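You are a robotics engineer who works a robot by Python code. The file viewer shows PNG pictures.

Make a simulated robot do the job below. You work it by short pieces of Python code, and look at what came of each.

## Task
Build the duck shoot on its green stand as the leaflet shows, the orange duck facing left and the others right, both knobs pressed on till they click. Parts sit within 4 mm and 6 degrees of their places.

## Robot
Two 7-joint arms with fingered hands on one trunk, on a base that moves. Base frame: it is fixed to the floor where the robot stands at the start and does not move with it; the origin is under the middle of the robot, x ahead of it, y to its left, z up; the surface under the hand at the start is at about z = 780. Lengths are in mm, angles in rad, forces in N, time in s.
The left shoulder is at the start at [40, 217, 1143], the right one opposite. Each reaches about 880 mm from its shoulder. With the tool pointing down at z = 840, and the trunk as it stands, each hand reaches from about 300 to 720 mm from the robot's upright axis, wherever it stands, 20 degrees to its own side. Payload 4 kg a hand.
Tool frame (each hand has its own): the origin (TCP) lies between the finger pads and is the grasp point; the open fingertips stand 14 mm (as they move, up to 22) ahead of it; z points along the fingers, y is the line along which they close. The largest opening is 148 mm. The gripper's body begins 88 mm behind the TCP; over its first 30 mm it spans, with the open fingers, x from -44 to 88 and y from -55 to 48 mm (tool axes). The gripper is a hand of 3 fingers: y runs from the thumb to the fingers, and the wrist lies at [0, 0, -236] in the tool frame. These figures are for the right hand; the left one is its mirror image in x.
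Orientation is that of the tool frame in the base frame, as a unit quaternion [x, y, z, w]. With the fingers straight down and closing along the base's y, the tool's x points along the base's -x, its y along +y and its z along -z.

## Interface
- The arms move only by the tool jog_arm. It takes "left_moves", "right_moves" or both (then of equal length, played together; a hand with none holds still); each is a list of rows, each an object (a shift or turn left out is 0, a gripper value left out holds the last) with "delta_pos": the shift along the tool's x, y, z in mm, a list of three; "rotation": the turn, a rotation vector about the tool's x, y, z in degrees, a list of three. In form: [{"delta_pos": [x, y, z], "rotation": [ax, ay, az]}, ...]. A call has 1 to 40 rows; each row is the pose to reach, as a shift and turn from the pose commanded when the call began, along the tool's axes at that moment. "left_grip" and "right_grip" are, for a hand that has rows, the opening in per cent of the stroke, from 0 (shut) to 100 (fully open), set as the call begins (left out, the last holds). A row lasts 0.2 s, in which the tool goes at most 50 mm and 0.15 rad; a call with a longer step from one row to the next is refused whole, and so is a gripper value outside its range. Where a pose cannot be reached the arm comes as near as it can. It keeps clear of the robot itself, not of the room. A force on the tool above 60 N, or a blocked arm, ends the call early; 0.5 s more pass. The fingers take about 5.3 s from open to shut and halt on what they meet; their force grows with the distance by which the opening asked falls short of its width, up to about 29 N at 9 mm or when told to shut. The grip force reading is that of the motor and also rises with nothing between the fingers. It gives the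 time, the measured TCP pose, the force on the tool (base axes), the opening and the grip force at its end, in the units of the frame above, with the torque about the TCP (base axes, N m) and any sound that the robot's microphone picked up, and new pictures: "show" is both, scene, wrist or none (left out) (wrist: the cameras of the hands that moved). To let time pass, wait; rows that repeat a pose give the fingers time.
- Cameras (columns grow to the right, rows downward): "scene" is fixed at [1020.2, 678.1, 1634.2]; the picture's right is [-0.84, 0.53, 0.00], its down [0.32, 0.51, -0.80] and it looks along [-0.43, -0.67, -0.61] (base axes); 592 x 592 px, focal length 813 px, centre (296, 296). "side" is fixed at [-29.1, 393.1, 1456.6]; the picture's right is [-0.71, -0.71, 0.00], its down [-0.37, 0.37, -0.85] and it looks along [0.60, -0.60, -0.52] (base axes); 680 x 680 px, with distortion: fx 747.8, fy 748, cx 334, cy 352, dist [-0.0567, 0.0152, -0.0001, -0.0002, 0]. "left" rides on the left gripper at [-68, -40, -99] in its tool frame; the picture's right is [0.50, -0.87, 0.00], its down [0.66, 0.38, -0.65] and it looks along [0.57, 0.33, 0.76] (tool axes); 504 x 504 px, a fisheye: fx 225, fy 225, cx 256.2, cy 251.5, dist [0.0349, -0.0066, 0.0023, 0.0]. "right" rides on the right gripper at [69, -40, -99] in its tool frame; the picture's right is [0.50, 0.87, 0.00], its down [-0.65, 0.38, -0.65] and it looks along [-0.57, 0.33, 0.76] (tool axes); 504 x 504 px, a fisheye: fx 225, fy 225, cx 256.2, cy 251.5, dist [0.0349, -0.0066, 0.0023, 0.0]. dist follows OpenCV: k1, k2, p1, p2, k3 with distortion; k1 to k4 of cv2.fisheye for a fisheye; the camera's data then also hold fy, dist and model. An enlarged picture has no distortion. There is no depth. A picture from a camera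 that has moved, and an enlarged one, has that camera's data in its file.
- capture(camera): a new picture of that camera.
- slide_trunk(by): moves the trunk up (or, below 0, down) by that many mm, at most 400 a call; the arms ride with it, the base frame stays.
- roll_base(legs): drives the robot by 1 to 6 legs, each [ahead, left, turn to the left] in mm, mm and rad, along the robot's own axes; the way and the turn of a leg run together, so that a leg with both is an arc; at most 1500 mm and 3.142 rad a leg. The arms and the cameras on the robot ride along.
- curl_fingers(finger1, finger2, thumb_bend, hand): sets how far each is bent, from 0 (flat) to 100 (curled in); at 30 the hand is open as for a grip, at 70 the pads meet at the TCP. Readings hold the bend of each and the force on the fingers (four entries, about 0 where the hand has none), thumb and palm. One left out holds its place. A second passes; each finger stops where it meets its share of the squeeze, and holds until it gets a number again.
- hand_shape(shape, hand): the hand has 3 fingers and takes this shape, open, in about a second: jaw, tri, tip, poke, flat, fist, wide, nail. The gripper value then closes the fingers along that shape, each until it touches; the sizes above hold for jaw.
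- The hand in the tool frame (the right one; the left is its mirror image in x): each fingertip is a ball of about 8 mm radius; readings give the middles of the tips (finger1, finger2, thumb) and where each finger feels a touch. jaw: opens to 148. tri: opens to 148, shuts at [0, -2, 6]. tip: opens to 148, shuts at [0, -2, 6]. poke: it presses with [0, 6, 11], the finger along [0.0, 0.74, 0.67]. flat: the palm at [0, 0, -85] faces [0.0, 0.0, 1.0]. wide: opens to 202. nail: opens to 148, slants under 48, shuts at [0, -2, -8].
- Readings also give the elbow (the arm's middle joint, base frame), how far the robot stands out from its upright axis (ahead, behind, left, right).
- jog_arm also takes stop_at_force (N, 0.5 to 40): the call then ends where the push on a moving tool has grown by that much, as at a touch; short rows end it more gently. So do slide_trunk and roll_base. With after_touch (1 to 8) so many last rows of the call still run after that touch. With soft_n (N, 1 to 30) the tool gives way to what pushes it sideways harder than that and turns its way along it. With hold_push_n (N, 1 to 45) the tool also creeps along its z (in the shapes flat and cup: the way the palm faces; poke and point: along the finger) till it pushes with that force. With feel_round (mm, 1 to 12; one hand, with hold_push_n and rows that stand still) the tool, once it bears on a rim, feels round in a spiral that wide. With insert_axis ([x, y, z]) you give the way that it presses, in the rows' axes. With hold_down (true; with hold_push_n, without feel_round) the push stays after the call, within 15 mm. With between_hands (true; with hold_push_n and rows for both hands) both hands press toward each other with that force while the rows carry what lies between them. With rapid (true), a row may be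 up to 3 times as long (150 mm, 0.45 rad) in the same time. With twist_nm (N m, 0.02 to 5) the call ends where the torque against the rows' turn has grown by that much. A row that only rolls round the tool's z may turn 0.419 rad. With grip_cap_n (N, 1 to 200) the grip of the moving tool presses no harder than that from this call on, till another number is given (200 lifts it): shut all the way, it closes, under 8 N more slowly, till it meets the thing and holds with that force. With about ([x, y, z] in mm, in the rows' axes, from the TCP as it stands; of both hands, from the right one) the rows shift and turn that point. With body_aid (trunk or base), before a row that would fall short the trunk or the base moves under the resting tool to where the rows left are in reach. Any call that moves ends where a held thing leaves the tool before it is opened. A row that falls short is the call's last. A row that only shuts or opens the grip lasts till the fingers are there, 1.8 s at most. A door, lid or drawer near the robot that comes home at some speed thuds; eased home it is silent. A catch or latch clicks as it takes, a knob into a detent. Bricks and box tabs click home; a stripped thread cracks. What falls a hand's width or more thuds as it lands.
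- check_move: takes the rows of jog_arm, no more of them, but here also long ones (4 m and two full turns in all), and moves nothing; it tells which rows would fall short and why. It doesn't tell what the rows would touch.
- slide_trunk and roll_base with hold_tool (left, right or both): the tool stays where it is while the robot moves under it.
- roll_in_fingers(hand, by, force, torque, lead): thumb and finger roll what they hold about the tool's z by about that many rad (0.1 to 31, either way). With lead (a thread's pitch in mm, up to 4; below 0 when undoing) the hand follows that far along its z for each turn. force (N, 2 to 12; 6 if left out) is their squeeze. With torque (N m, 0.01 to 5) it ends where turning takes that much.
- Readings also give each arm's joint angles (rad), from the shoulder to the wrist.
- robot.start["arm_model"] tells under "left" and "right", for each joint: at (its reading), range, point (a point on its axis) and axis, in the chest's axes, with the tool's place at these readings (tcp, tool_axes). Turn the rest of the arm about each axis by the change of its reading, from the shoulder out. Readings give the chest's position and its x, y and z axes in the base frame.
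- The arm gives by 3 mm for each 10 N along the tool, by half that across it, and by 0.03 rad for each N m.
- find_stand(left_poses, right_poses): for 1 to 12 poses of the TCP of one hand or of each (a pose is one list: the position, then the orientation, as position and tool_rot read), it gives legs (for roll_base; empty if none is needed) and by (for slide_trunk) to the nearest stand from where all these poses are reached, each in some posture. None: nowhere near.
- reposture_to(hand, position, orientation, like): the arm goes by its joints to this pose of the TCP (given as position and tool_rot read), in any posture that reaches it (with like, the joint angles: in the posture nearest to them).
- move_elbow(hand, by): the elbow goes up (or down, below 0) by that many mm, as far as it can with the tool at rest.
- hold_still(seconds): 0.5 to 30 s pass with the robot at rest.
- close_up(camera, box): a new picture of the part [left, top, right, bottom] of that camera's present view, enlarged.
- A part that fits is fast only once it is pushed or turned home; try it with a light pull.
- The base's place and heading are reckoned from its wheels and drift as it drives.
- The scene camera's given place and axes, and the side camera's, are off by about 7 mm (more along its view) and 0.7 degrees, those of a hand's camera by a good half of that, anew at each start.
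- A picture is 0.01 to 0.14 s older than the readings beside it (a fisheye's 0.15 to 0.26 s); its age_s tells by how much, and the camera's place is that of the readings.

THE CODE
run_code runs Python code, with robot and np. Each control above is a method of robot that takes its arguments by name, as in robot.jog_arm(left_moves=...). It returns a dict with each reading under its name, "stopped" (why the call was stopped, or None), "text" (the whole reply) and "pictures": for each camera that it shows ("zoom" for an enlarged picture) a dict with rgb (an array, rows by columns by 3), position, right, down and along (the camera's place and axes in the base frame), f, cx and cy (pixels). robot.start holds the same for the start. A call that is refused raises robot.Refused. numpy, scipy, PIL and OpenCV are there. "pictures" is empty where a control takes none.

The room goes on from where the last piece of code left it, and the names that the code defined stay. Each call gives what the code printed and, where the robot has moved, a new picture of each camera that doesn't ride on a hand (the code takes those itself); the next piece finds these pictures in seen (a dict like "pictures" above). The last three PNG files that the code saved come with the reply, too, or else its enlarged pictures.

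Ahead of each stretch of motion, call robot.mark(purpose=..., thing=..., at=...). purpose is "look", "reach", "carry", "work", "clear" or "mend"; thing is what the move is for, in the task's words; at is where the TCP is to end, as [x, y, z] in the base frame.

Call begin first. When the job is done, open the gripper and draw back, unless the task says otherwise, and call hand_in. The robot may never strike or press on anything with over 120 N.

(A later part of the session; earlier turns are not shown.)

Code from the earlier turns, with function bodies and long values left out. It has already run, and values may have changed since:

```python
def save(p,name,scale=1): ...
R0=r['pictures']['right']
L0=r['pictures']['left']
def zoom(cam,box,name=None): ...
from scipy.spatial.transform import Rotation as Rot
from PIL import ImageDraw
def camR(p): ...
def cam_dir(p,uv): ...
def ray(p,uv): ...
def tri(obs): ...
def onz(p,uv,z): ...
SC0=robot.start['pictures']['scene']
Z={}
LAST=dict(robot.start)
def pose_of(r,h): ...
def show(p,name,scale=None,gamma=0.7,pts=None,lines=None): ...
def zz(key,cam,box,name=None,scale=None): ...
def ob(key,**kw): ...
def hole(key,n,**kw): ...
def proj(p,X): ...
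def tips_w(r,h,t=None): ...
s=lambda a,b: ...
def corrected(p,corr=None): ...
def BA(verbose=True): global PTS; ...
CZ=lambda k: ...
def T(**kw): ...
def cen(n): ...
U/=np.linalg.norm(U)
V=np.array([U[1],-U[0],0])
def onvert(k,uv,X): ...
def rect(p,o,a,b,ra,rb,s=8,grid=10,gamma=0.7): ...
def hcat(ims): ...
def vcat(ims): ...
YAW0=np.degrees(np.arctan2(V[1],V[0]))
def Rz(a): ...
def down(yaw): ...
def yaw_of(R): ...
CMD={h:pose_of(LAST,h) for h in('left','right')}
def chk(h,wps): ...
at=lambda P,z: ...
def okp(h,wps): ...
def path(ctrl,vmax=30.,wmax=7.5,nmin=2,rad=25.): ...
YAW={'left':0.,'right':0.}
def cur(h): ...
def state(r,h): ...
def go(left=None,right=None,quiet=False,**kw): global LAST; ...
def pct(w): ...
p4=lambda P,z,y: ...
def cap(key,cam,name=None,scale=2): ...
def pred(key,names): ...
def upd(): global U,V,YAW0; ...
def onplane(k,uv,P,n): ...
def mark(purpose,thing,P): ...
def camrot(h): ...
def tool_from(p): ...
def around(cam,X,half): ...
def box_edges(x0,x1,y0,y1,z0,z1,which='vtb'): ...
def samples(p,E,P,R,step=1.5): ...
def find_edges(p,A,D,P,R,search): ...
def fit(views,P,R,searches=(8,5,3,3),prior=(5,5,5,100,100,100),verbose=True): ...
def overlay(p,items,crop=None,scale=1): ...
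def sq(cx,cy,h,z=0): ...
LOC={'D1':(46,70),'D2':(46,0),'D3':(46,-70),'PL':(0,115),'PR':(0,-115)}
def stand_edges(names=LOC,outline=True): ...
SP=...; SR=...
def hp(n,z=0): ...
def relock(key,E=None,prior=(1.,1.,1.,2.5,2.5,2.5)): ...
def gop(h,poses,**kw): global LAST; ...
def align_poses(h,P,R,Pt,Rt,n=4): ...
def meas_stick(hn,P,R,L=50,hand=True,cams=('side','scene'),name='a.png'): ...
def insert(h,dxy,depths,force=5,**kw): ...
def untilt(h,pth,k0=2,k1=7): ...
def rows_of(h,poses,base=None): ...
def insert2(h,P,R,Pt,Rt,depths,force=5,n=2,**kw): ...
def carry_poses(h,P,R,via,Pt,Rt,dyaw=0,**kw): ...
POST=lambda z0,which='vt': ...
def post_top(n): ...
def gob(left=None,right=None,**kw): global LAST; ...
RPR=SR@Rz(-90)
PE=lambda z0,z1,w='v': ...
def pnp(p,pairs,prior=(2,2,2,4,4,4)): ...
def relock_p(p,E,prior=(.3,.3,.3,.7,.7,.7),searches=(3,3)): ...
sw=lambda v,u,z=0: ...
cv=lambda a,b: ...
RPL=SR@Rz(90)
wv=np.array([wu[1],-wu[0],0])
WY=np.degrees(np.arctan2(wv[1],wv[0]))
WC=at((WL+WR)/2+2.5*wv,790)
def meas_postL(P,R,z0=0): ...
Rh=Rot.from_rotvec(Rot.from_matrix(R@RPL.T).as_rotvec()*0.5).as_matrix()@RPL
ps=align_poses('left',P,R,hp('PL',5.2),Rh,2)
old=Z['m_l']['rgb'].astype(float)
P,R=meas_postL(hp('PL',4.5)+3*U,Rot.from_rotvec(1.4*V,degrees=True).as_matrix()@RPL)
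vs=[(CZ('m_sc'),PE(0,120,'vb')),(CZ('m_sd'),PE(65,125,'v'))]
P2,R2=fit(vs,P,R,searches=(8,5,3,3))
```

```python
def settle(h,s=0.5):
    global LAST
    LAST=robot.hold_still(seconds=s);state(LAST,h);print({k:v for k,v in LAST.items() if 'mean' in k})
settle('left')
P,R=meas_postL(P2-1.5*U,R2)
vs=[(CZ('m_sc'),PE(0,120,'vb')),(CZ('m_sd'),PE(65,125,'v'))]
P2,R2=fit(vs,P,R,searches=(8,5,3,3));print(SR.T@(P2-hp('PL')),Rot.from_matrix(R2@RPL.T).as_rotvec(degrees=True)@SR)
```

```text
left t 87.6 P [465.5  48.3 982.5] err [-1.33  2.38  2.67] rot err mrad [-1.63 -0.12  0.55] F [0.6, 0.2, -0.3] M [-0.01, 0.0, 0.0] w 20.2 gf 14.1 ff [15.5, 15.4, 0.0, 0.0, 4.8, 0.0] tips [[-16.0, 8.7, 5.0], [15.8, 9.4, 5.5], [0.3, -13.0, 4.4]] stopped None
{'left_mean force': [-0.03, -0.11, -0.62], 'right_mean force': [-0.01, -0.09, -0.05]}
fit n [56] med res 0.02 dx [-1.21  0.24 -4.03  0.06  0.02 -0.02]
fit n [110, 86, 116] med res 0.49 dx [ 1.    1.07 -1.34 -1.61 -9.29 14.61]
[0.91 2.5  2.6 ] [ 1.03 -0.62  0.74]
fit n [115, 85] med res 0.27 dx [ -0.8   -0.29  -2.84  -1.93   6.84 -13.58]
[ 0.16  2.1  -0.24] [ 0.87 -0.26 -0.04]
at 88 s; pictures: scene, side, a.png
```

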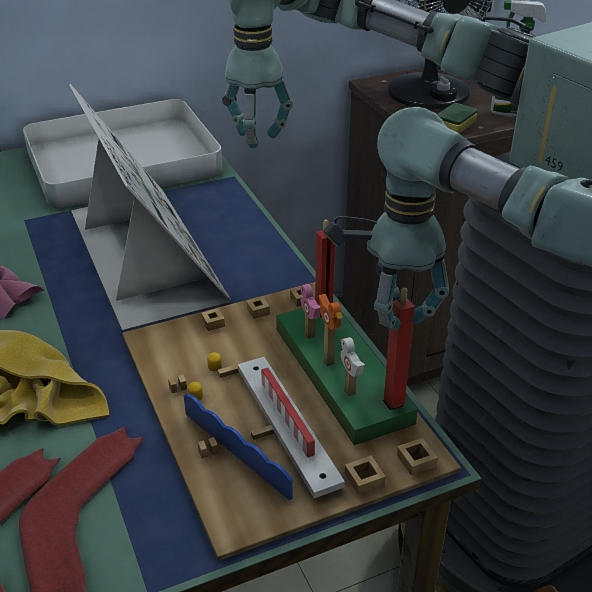

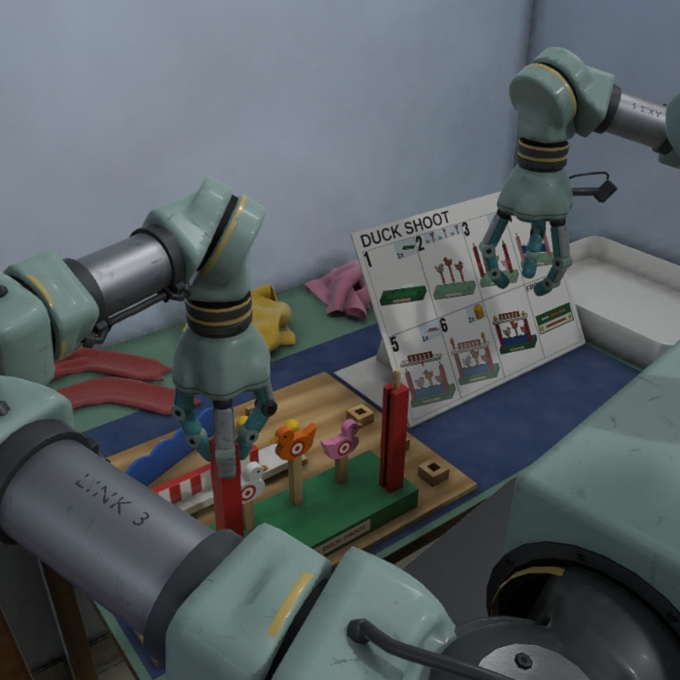

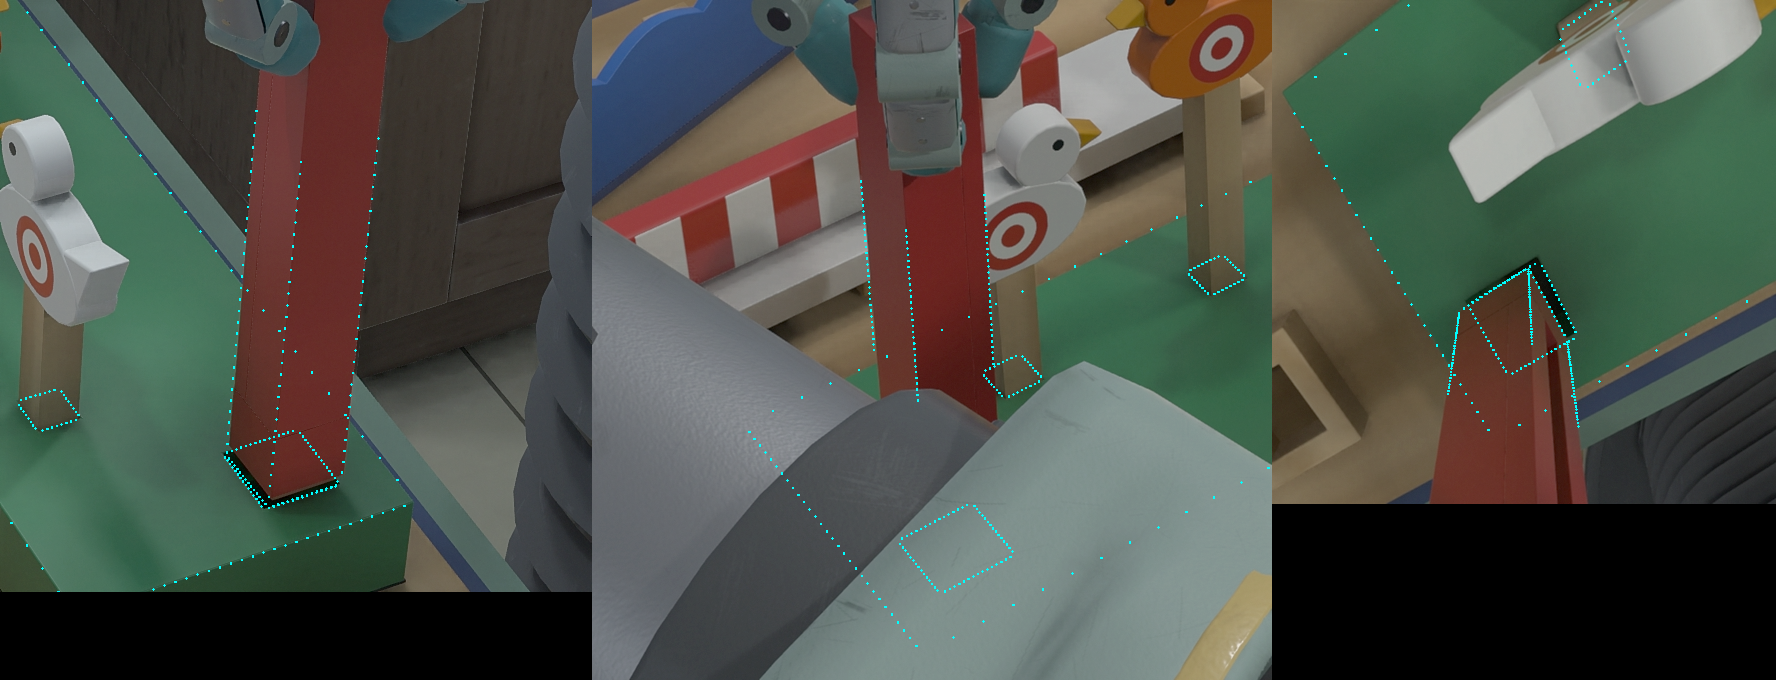

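```python
mark('carry','second post',at(hp('PL'),955))
Pn=P2+R2@[0,0,5.6]
r=insert2('left',Pn,R2,hp('PL',5.2)-0.6*U,RPL,[1,2.5,4.5,7,10,14,18,22,25,28,30,32,33],force=5,n=3)
zz('m_sc','scene',around('scene',hp('PL',70),65),'b.png')
```

```text
left t 91.2 P [467.4  45.5 955.5] err [ 0.04 -0.07  8.74] rot err mrad [ 5.26  1.8  -2.1 ] F [0.6, 0.3, 1.1] M [0.02, 0.01, 0.0] w 19.9 gf 13.8 ff [16.4, 16.3, 0.0, 0.0, 4.3, 0.0] tips [[-16.0, 8.7, 5.0], [15.8, 9.4, 5.5], [0.3, -13.0, 4.4]] stopped stopped in row 15 (left hand): the force on the tool changed by as much as was asked; the commanded pose now lies on the row's line, as far along as the tool got
  extra {'left_touch': [[-11.4, 9.3, 5.6], [10.4, 9.3, 4.3], [-0.4, -8.6, 4.4]], 'stopped in row 15 (left hand)': "the force on the tool changed by as much as was asked; the commanded pose now lies on the row's line, as far along as the tool got"}
went down 27.0
at 91 s; pictures: scene, side, b.png
```

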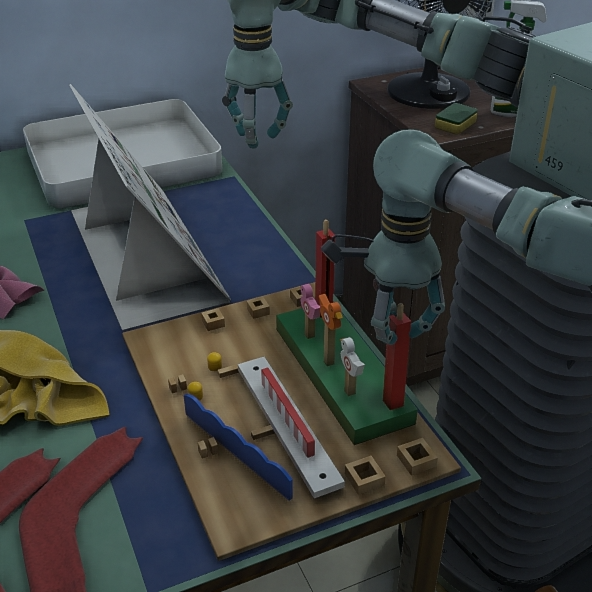

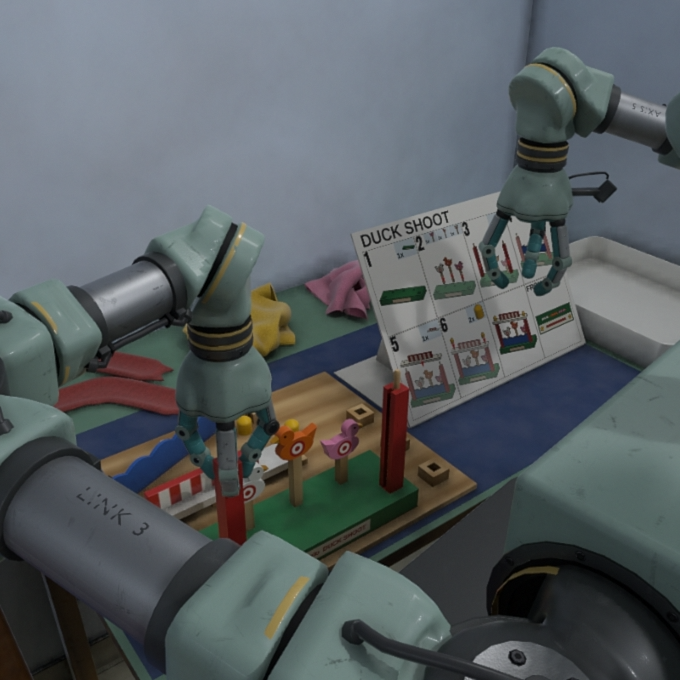

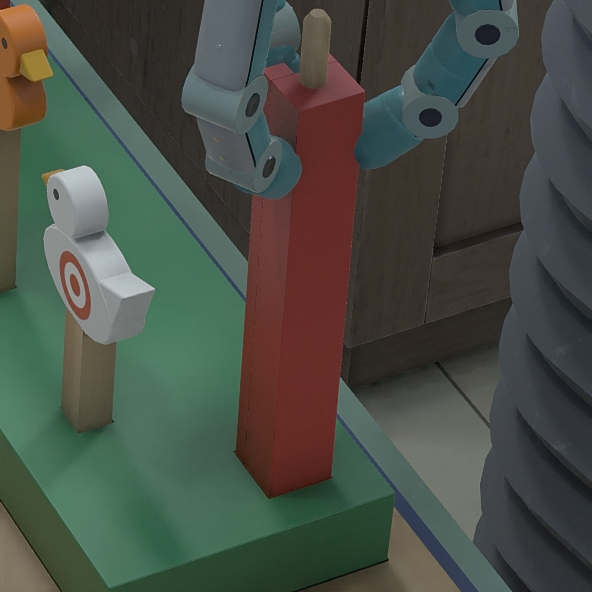

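```python
gV=at(WC+2.7*wv,831);YV=WY-90;print(gV,YV)
c=cur('left')
print(okp('left',[(at(c,1035),YAW0),(at(gV,950),YV),(gV,YV),(at(gV,950),YV),(at(SP+120*V,1040),YAW0-85),(at(SP,1040),YAW0-90),(at(SP,950),YAW0-90),(at(SP,862),YAW0-90),(at(SP,862),Rot.from_rotvec(-5*U,degrees=True).as_matrix()@down(YAW0-90))]))
print(okp('left',[(at(c,1035),YAW0),(at(gV,950),YV-5),(gV+[10,0,0],YV-5)]))
RC=(PTS['RH_L']+PTS['RH_R'])/2;ru=PTS['RH_L']-PTS['RH_R'];print(RC,ru,np.linalg.norm(ru));RY=np.degrees(np.arctan2(-ru[0],ru[1]));print(RY)
print(okp('left',[(at(c,1035),YAW0),(at(RC,950),RY-90),(at(RC,830),RY-90),(at(RC,1040),RY-90),(at(SP,1040),YAW0-90)]))
print(okp('right',[(at(RC,1050),RY+90),(at(RC,830),RY+90),(at(RC,1040),RY+90)]))
```

```text
[694.16  -3.13 831.  ] -77.91551718172089
left hand would fall short: row 2, 3, 4, 5 (row 2: the arm is stretched; short by 47.0 mm and 0.227 rad; another posture of the arm reaches the last pose; with body_aid the robot looks for a place from which the rows are in reach)
left hand would fall short: row 2, 3 (row 2: joint 7 at its end (1 is at the shoulder); short by 47.0 mm and 0.244 rad; no clear posture reaches the last pose from here; it does with the base 200.0 mm ahead and 0.0 to the left; it does with the tool turned by [-0.314, -0.419, 0.0] rad about the base axes; with body_aid the robot looks for a place from which the rows are in reach)
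[606.09 -10.33 811.69] [ 30.07 227.55  -0.23] 229.5242997151309
-7.5274919767339
left hand would fall short: row 4 (row 4: joint 7 at its end (1 is at the shoulder); short by 55.0 mm and 0.017 rad; another posture of the arm reaches the last pose; with body_aid the robot looks for a place from which the rows are in reach)
every row is in reach
at 91 s; pictures: scene, side
```

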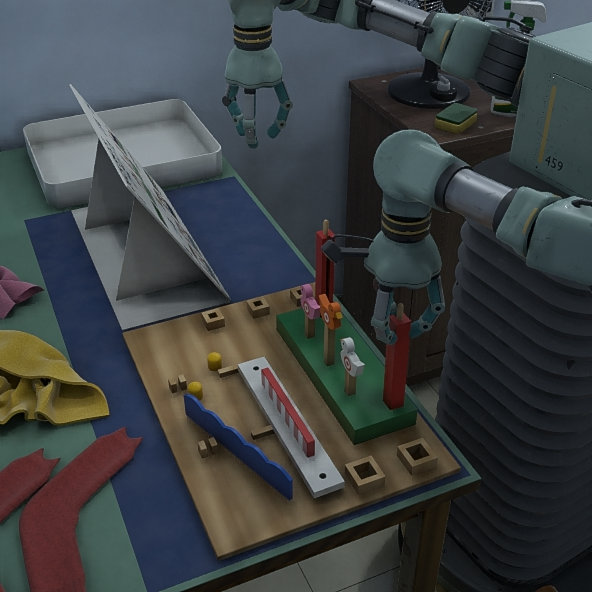

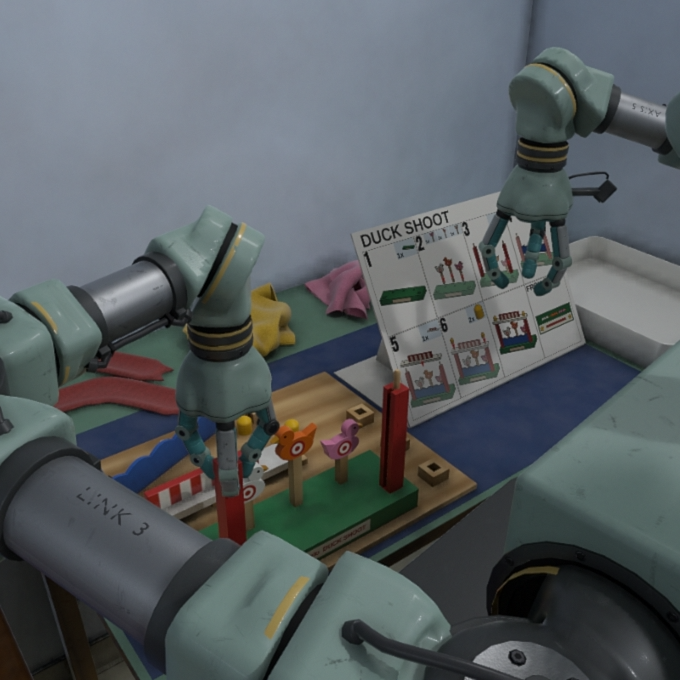

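```python
c=cur('left')
mark('clear','second post',[500,40,1045])
r=go(left=[c],left_grip=pct(44))
r=gop('left',untilt('left',path([c,p4(c,1020,c[3]),p4(c,1045,c[3]-8),[500,40,1045,c[3]-30]],vmax=28,rad=[10,15])))
zz('p_sdL','side',around('side',hp('PL',130),56));zz('p_scL','scene',around('scene',hp('PL',90),65))
zz('p_sdR','side',around('side',hp('PR',100),70));zz('p_scR','scene',around('scene',hp('PR',120),49))
vs=[(CZ('p_sdL'),POST(-60)),(CZ('p_scL'),POST(-145))]
PLp,PLr=fit(vs,hp('PL',151),RPL,searches=(15,12,8,5,3,3))
print(SR.T@(PLp-hp('PL')),Rot.from_matrix(PLr@RPL.T).as_rotvec(degrees=True)@SR)
vs2=[(CZ('p_sdR'),POST(-145)),(CZ('p_scR'),POST(-100))]
P_,R_=fit(vs2,hp('PR',151),RPR,searches=(12,8,5,3,3))
print(SR.T@(P_-hp('PR')),Rot.from_matrix(R_@RPR.T).as_rotvec(degrees=True)@SR)
hcat([overlay(p,[(E,PLp,PLr)]) for p,E in vs]).save('a.png')
SCc=corrected(dict(SC0,cam='scene'));R0c=corrected(dict(R0,cam='right'));L0c=corrected(dict(L0,cam='left'))
print('table corner',onz(SCc,(481,477),780),'edge',onz(SCc,(300,255),780))
print('base rim',onz(R0c,(283,55),100),onz(R0c,(283,55),250),onz(R0c,(330,117),100),onz(R0c,(330,117),250))
q=lambda P,y:[float(x) for x in np.r_[P,Rot.from_matrix(down(y)).as_quat()]]
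print(robot.find_stand(left_poses=[q(at(gV,960),YV),q(gV,YV),q(at(SP,1040),YAW0-90),q(at(SP,862),YAW0-90)])['text'])
cap('tmp','left','b.png')
```

```text
left t 92.5 P [466.4  45.5 956.6] err [-0.96 -0.07  3.77] rot err mrad [ 3.26  1.93 -2.1 ] F [-0.2, -0.2, -0.1] M [-0.01, 0.03, -0.06] w 45.0 gf 0.0 ff [0.0, 0.1, 0.1, 0.0, 0.0, 0.0] tips [[-26.1, 14.7, 6.1], [25.9, 15.0, 5.9], [0.5, -29.7, 5.4]] stopped None
  extra {'left_mean force': [-0.18, 0.04, 0.55], 'right_mean force': [0.28, -0.13, -0.33], "left joints allow a turn about the tool's z of": [2.094, -4.363]}
left t 95.0 P [ 499.    42.2 1046.8] err [-1.   2.2  1.8] rot err mrad [0.07 6.33 2.32] F [0.6, 0.3, -0.8] M [0.0, 0.01, 0.0] w 45.4 gf 0.0 ff [0.0, 0.0, 0.0, 0.0, 0.0, 0.0] tips [[-26.1, 14.7, 6.1], [25.9, 15.0, 5.9], [0.5, -29.7, 5.4]] stopped None
fit n [109, 139] med res 0.25 dx [ 0.03  0.33  0.11  5.09 -4.22 -7.06]
[ -0.02   0.34 151.11] [ 0.32 -0.2  -0.4 ]
fit n [139, 135] med res 0.25 dx [ 0.14  0.1   0.08 -1.95  1.49 -0.38]
[  0.12   0.12 151.08] [-0.12  0.07 -0.02]
table corner [425.27 196.33 780.  ] edge [ 346.   -387.58  780.  ]
base rim [ 133.49 -234.49  100.  ] [ 161.22 -236.63  250.  ] [253.26  98.39 100.  ] [264.4   50.14 250.  ]
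legs: [[150.0, 0.0, 0.0], [0.0, 0.0, -0.262]]
by: 0.0
at 95 s; pictures: scene, side, a.png, b.png
```

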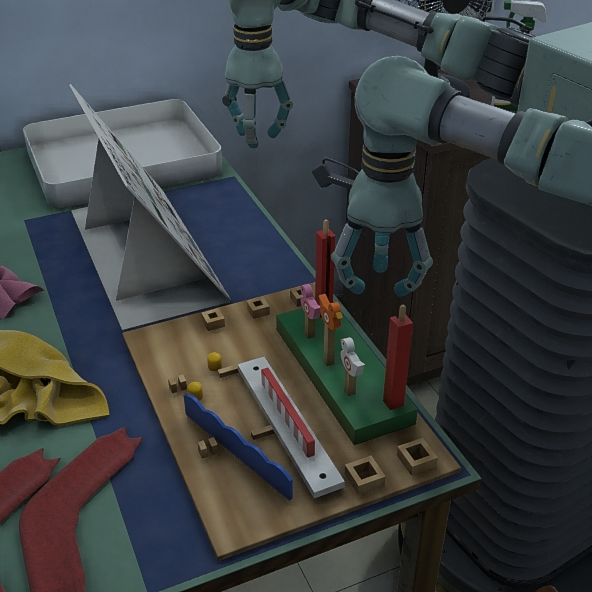

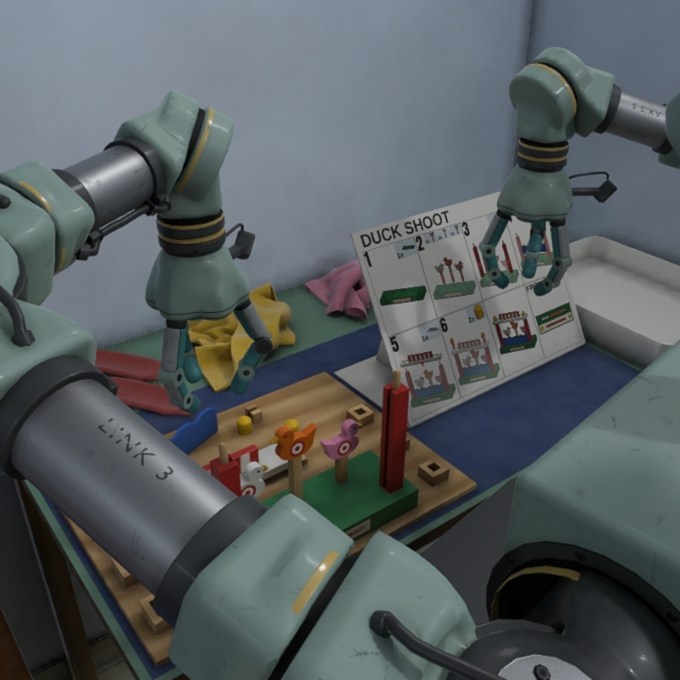

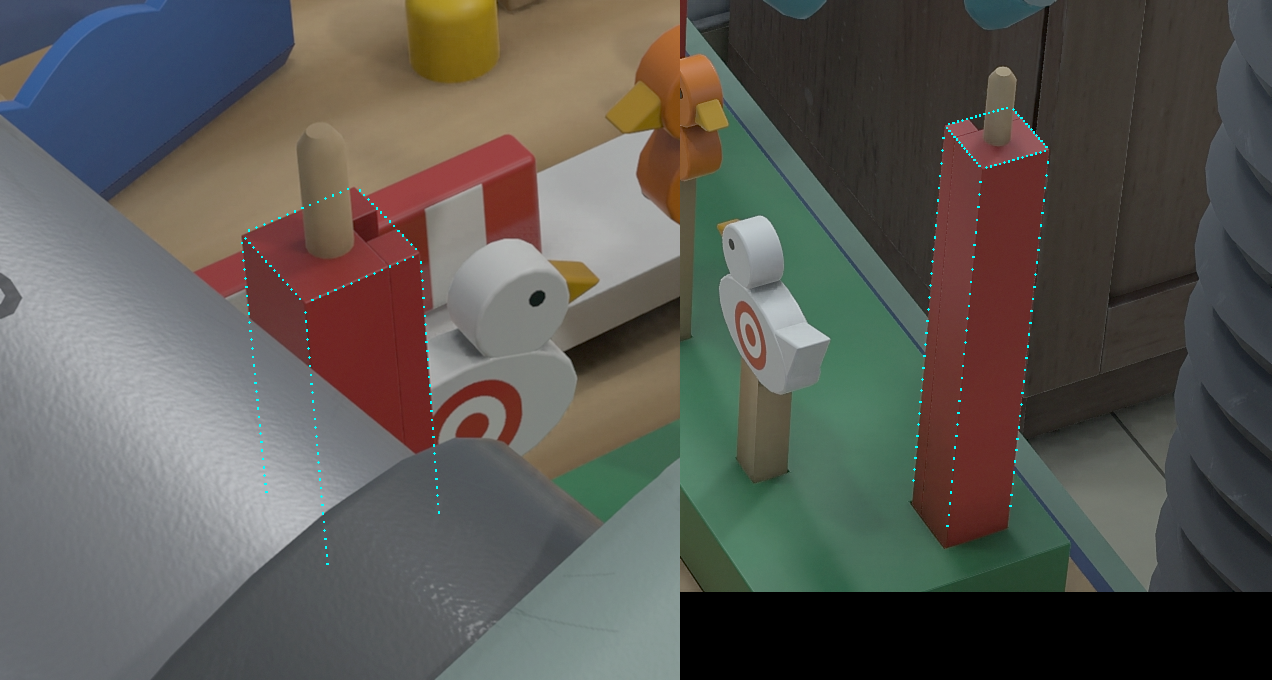

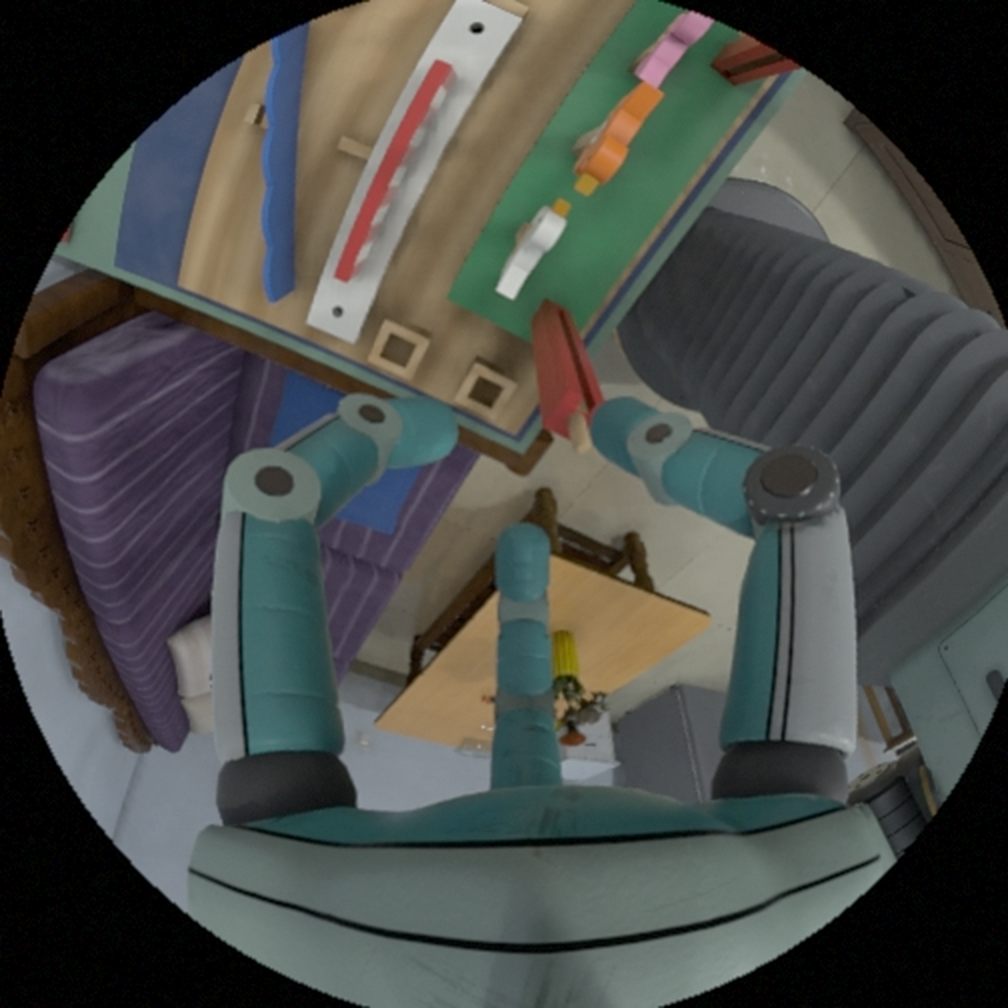

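```python
for uv in[(468,190),(458,260),(449,340),(438,420)]:
    o,d=ray(SCc,uv);t=((np.array([4,0])-o[:2])@d[:2])/(d[:2]@d[:2]);X=o+t*d;print('bellows',X,np.linalg.norm(X[:2]-[4,0]))
for uv in[(400,135),(440,150),(470,175),(350,118)]:
    o,d=ray(R0c,uv);t=((np.array([4,0])-o[:2])@d[:2])/(d[:2]@d[:2]);X=o+t*d;print('bellows R',X,np.linalg.norm(X[:2]-[4,0]))
for dx in(80,95,110):
    D=np.array([dx,0,0.])
    print(dx,okp('left',[(at(gV,950)-D,YV),(gV-D,YV),(at(gV,930)-D,YV),(at(SP+150*V,1020)-D,YAW0-80),(at(SP+80*V,1040)-D,YAW0-90),(at(SP,1040)-D,YAW0-90),(at(SP,950)-D,YAW0-90),(at(SP,862)-D,YAW0-90),(at(SP,862)-D,Rot.from_rotvec(-5*U,degrees=True).as_matrix()@down(YAW0-90))]))
    print('   ',okp('right',[(np.array([685,-140,900])-D,20),(np.array([685,-140,805])-D,20),(at(hp('PR'),1030)-D,20)]))
```

```text
bellows [ 162.22 -161.38  972.12] 226.0021740869666
bellows [ 162.15 -161.33  832.72] 225.9197330999182
bellows [ 158.37 -158.66  650.65] 221.3666805052217
bellows [ 157.25 -157.87  438.15] 220.02218023410273
bellows R [217.77  76.03 684.53] 226.8880495509813
bellows R [206.7   78.4  823.26] 217.3313201886228
bellows R [219.92  75.49 920.85] 228.73351796825418
bellows R [231.12  72.3  373.37] 238.34577431412654
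80 every row is in reach
    every row is in reach
95 every row is in reach
    every row is in reach
110 every row is in reach
    every row is in reach
at 95 s; pictures: scene, side
```

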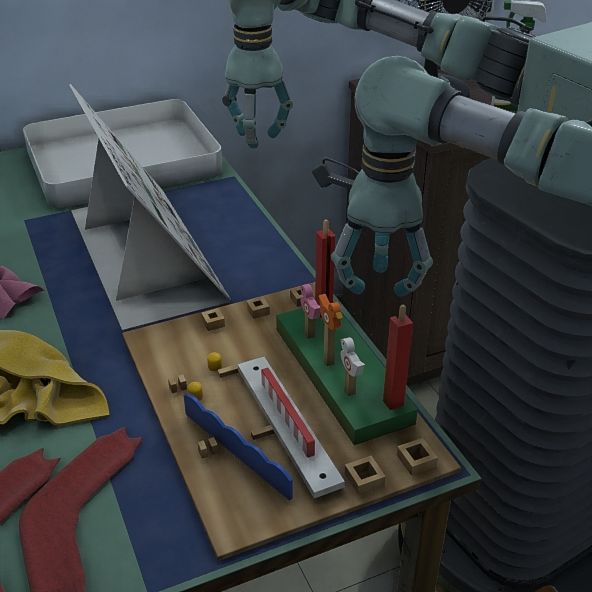

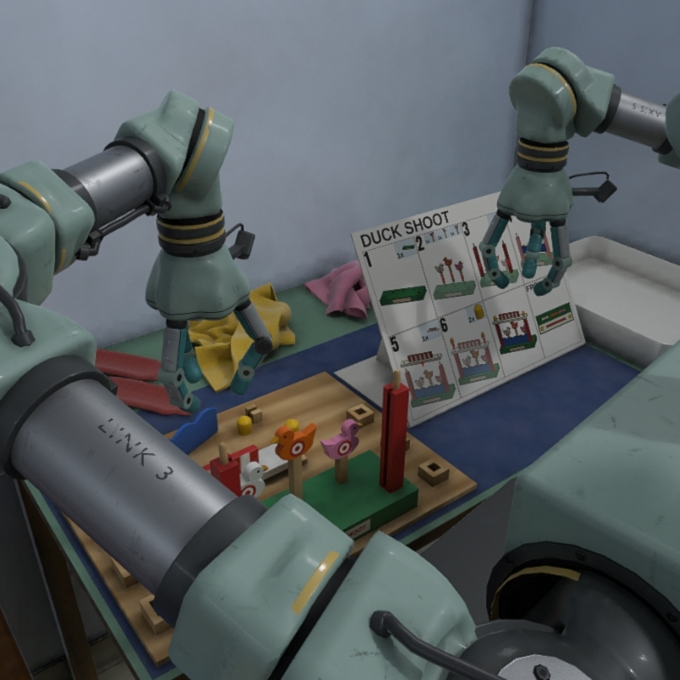

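```python
mark('reach','blue wave',gV)
b0=np.array(LAST['robot x, y, heading']);old={h:pose_of(LAST,h) for h in CMD}
r=robot.roll_base(legs=[[85,0,0]]);LAST=r;print(r['text'])
b1=np.array(r['robot x, y, heading'])
for h in CMD: print(h,pose_of(r,h)[0]-old[h][0],yaw_of(pose_of(r,h)[1])-yaw_of(old[h][1]))
cap('l8','left','a.png')
```

```text
clock: 97.0
left_position: [582.6, 41.1, 1047.8]
left_tool_rot: [0.328, 0.945, -0.001, -0.001]
left_ft_force: [0.6, -0.1, 0.8]
left_wrist_torque: [0.04, -0.01, -0.01]
left_gripper_width: 45.4
left_grip_force: 0.0
left_shape: jaw
left_bend: [58.0, 58.0, 58.0]
left_finger forces: [0.0, 0.0, 0.0, 0.1, 0.1, 0.1]
left_fingertips: [[-26.1, 14.7, 6.1], [25.9, 15.0, 5.9], [0.5, -29.7, 5.4]]
left_joint angles: [1.925, 0.3, -1.648, 1.539, -1.878, 1.965, -1.648]
left_elbow: [459.5, 293.6, 1265.5]
right_position: [501.7, -409.2, 1041.3]
right_tool_rot: [-0.175, 0.985, 0.001, 0.001]
right_ft_force: [-0.1, -0.6, -0.1]
right_wrist_torque: [0.0, -0.01, 0.02]
right_gripper_width: 40.5
right_grip_force: 0.0
right_shape: jaw
right_bend: [59.0, 59.0, 59.0]
right_finger forces: [0.0, 0.0, 0.1, 0.1, 0.0, 0.0]
right_fingertips: [[23.9, 14.1, 6.6], [-23.7, 14.0, 6.5], [-0.1, -27.6, 6.5]]
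right_joint angles: [1.948, 1.213, -1.602, 1.848, -2.211, 2.325, 1.025]
right_elbow: [268.6, -550.1, 1199.9]
trunk travel left (down, up): [-313.0, 192.0]
robot x, y, heading: [84.1, 0.1, -0.008]
stands out: [568.0, 276.0, 358.0, 618.0]
chest position: [88.2, -1.1, 1142.3]
chest axes: [[1.0, -0.0012, -0.0033], [0.0012, 1.0, 0.0016], [0.0033, -0.0016, 1.0]]
left [83.6 -1.1  1. ] -0.21658796829078142
right [81.9 -0.8  0. ] -0.132920832020055
at 97 s; pictures: scene, side, a.png
```

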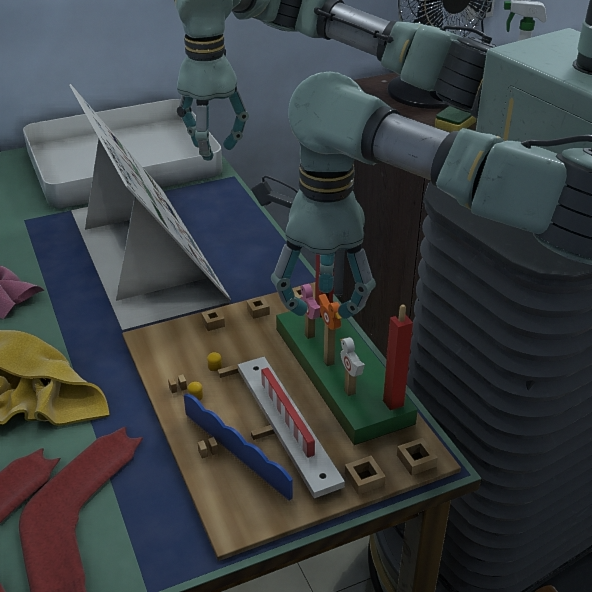

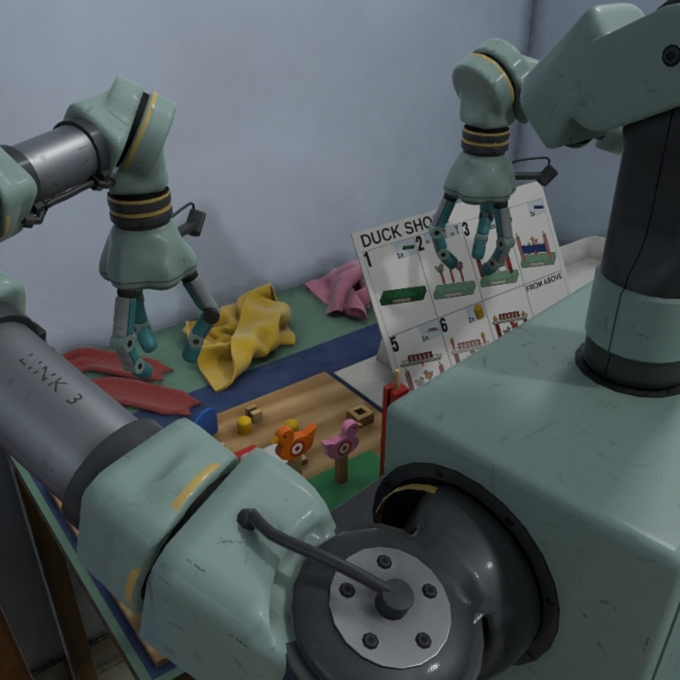

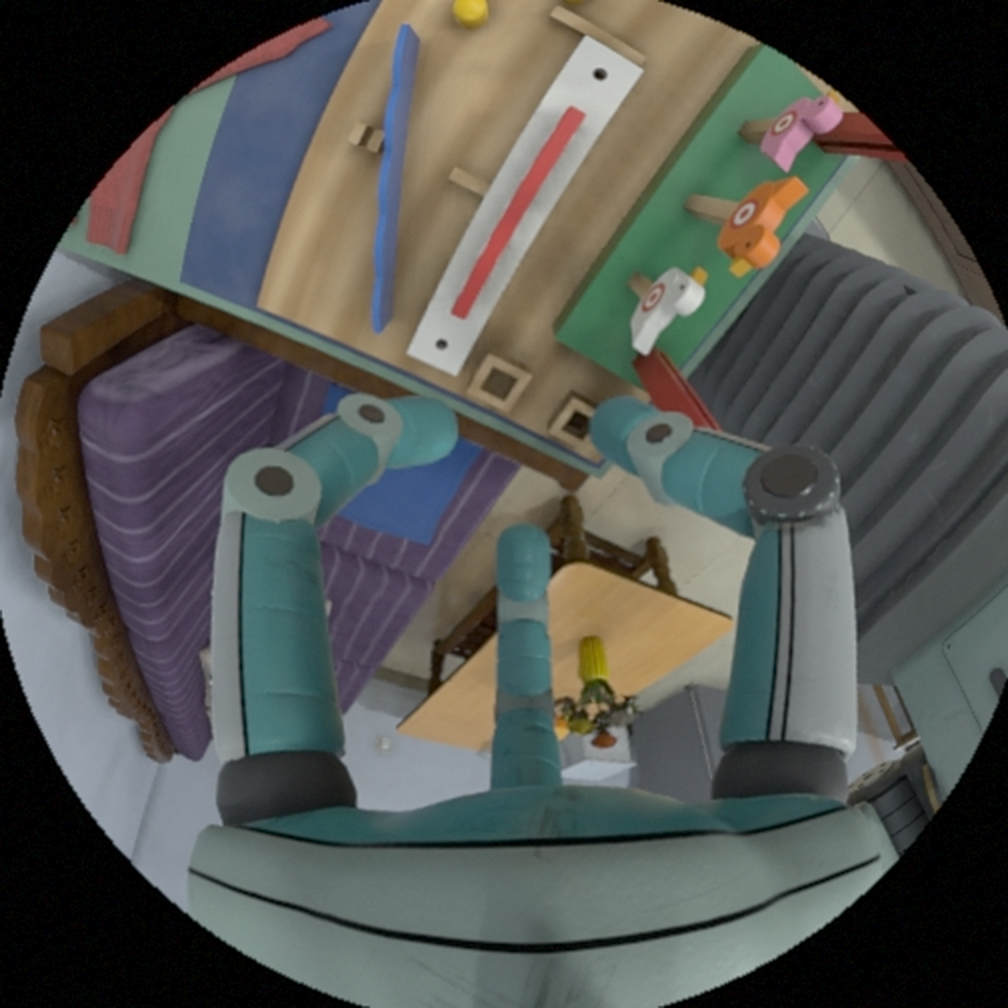

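```python
for h in CMD:
    CMD[h]=(CMD[h][0]+[82.5,-0.9,0.3],Rz(-0.1)@CMD[h][1]);YAW[h]-=0.1
zz('l9','left',[175,120,285,230],'a.png');print(pred('l9',PTS))
p=zz('sc9','scene',[265,220,385,340]); show(p,'b.png',pts=proj(corrected(p),tips_w(LAST,'left')))
p=zz('sd9','side',[100,260,230,390]); show(p,'c.png',pts=proj(corrected(p),tips_w(LAST,'left')))
print(tool_from(Z['l9'])[0],CMD['left'][0])
```

```text
{'S_BL': (451, 253), 'B_BL': (445, 227), 'RF_BL': (155, 281), 'RF_FL': (255, 332), 'RH_L': (225, 264), 'HA_BR': (321, 287), 'HB_BL': (437, 447), 'HB_BR': (486, 376)}
[ 584.     41.43 1047.56] [ 582.5   39.1 1045.3]
at 97 s; pictures: a.png, b.png, c.png
```

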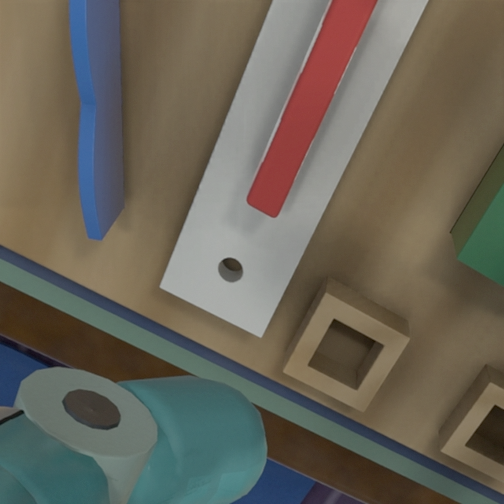

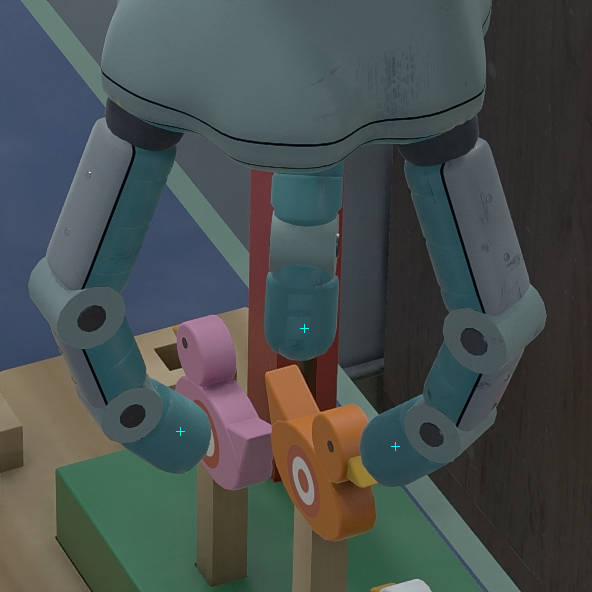

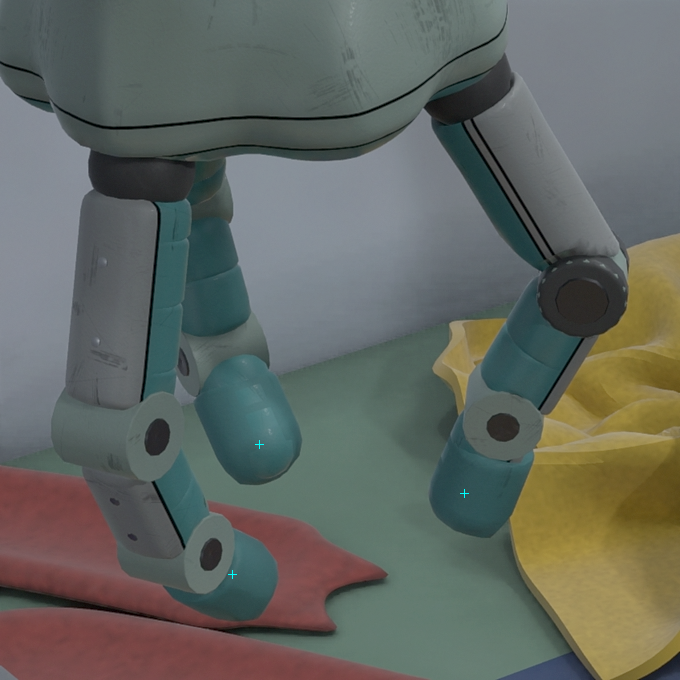

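```python
mark('reach','blue wave',gV)
c=cur('left');EL=np.array([0,1.2,2.0])
r=go(left=path([c,p4(gV-EL,960,YV),p4(gV-EL,868,YV)],vmax=30,rad=60),left_grip=pct(40))
cap('l10','left','a.png')
WVE=[([s*2.5,-108.5,5],[s*2.5,108.5,5],[np.array([s,0,0.])]) for s in(-1,1)]+box_edges(-2.5,2.5,-108.5,108.5,5,42,'v')
for k in range(5):
    us=-108.5+43.4*(k+np.linspace(0,1,9));zs=42+8*np.sin(np.pi*np.linspace(0,1,9))
    for i in range(8):
        n=np.array([0,-(zs[i+1]-zs[i]),us[i+1]-us[i]]);n/=np.linalg.norm(n)
        for s in(-1,1): WVE.append(([s*2.5,us[i],zs[i]],[s*2.5,us[i+1],zs[i+1]],[np.array([s,0,0.]),n]))
WP,WRm=fit([(CZ(k),WVE[2:]) for k in('sc_wave2','sd_lh','sd_w1','r_rf','l_w')],WC,Rz(WY),searches=(5,3,3))
print(WP,WC,Rot.from_matrix(Rz(-WY)@WRm).as_rotvec(degrees=True))
p=zz('sc10','scene',around('scene',at(WC,840),70));im=overlay(CZ('sc10'),[(WVE,WP,WRm)],scale=1.5);d=ImageDraw.Draw(im)
for u,v in proj(CZ('sc10'),tips_w(LAST,'left'))*1.5:d.ellipse([u-2,v-2,u+2,v+2],fill='red')
im.save('b.png')
zz('l11','left',[150,110,370,330]);overlay(CZ('l11'),[(WVE,WP,WRm)],scale=2).save('c.png');print(tool_from(Z['l11'])[0])
```

```text
left t 99.7 P [697.1  -2.5 870.4] err [2.94 1.83 2.4 ] rot err mrad [-1.56  1.26  1.65] F [0.2, -0.8, 0.6] M [-0.04, 0.01, 0.0] w 39.6 gf 0.0 ff [0.0, 0.1, 0.0, 0.1, 0.0, 0.0] tips [[-24.2, 13.9, 6.2], [23.1, 14.8, 5.3], [-0.3, -27.9, 6.2]] stopped None
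  extra {"left joints allow a turn about the tool's z of": [0.349, -5.934]}
fit n [352, 320, 71, 201, 99] med res 0.27 dx [ 0.16 -0.15 -0.4  -0.06 -2.77  1.1 ]
[691.68  -3.85 789.6 ] [691.52  -3.69 790.  ] [-0.04 -0.15  0.06]
[696.15  -2.35 869.61]
at 100 s; pictures: scene, side, a.png, b.png, c.png
```

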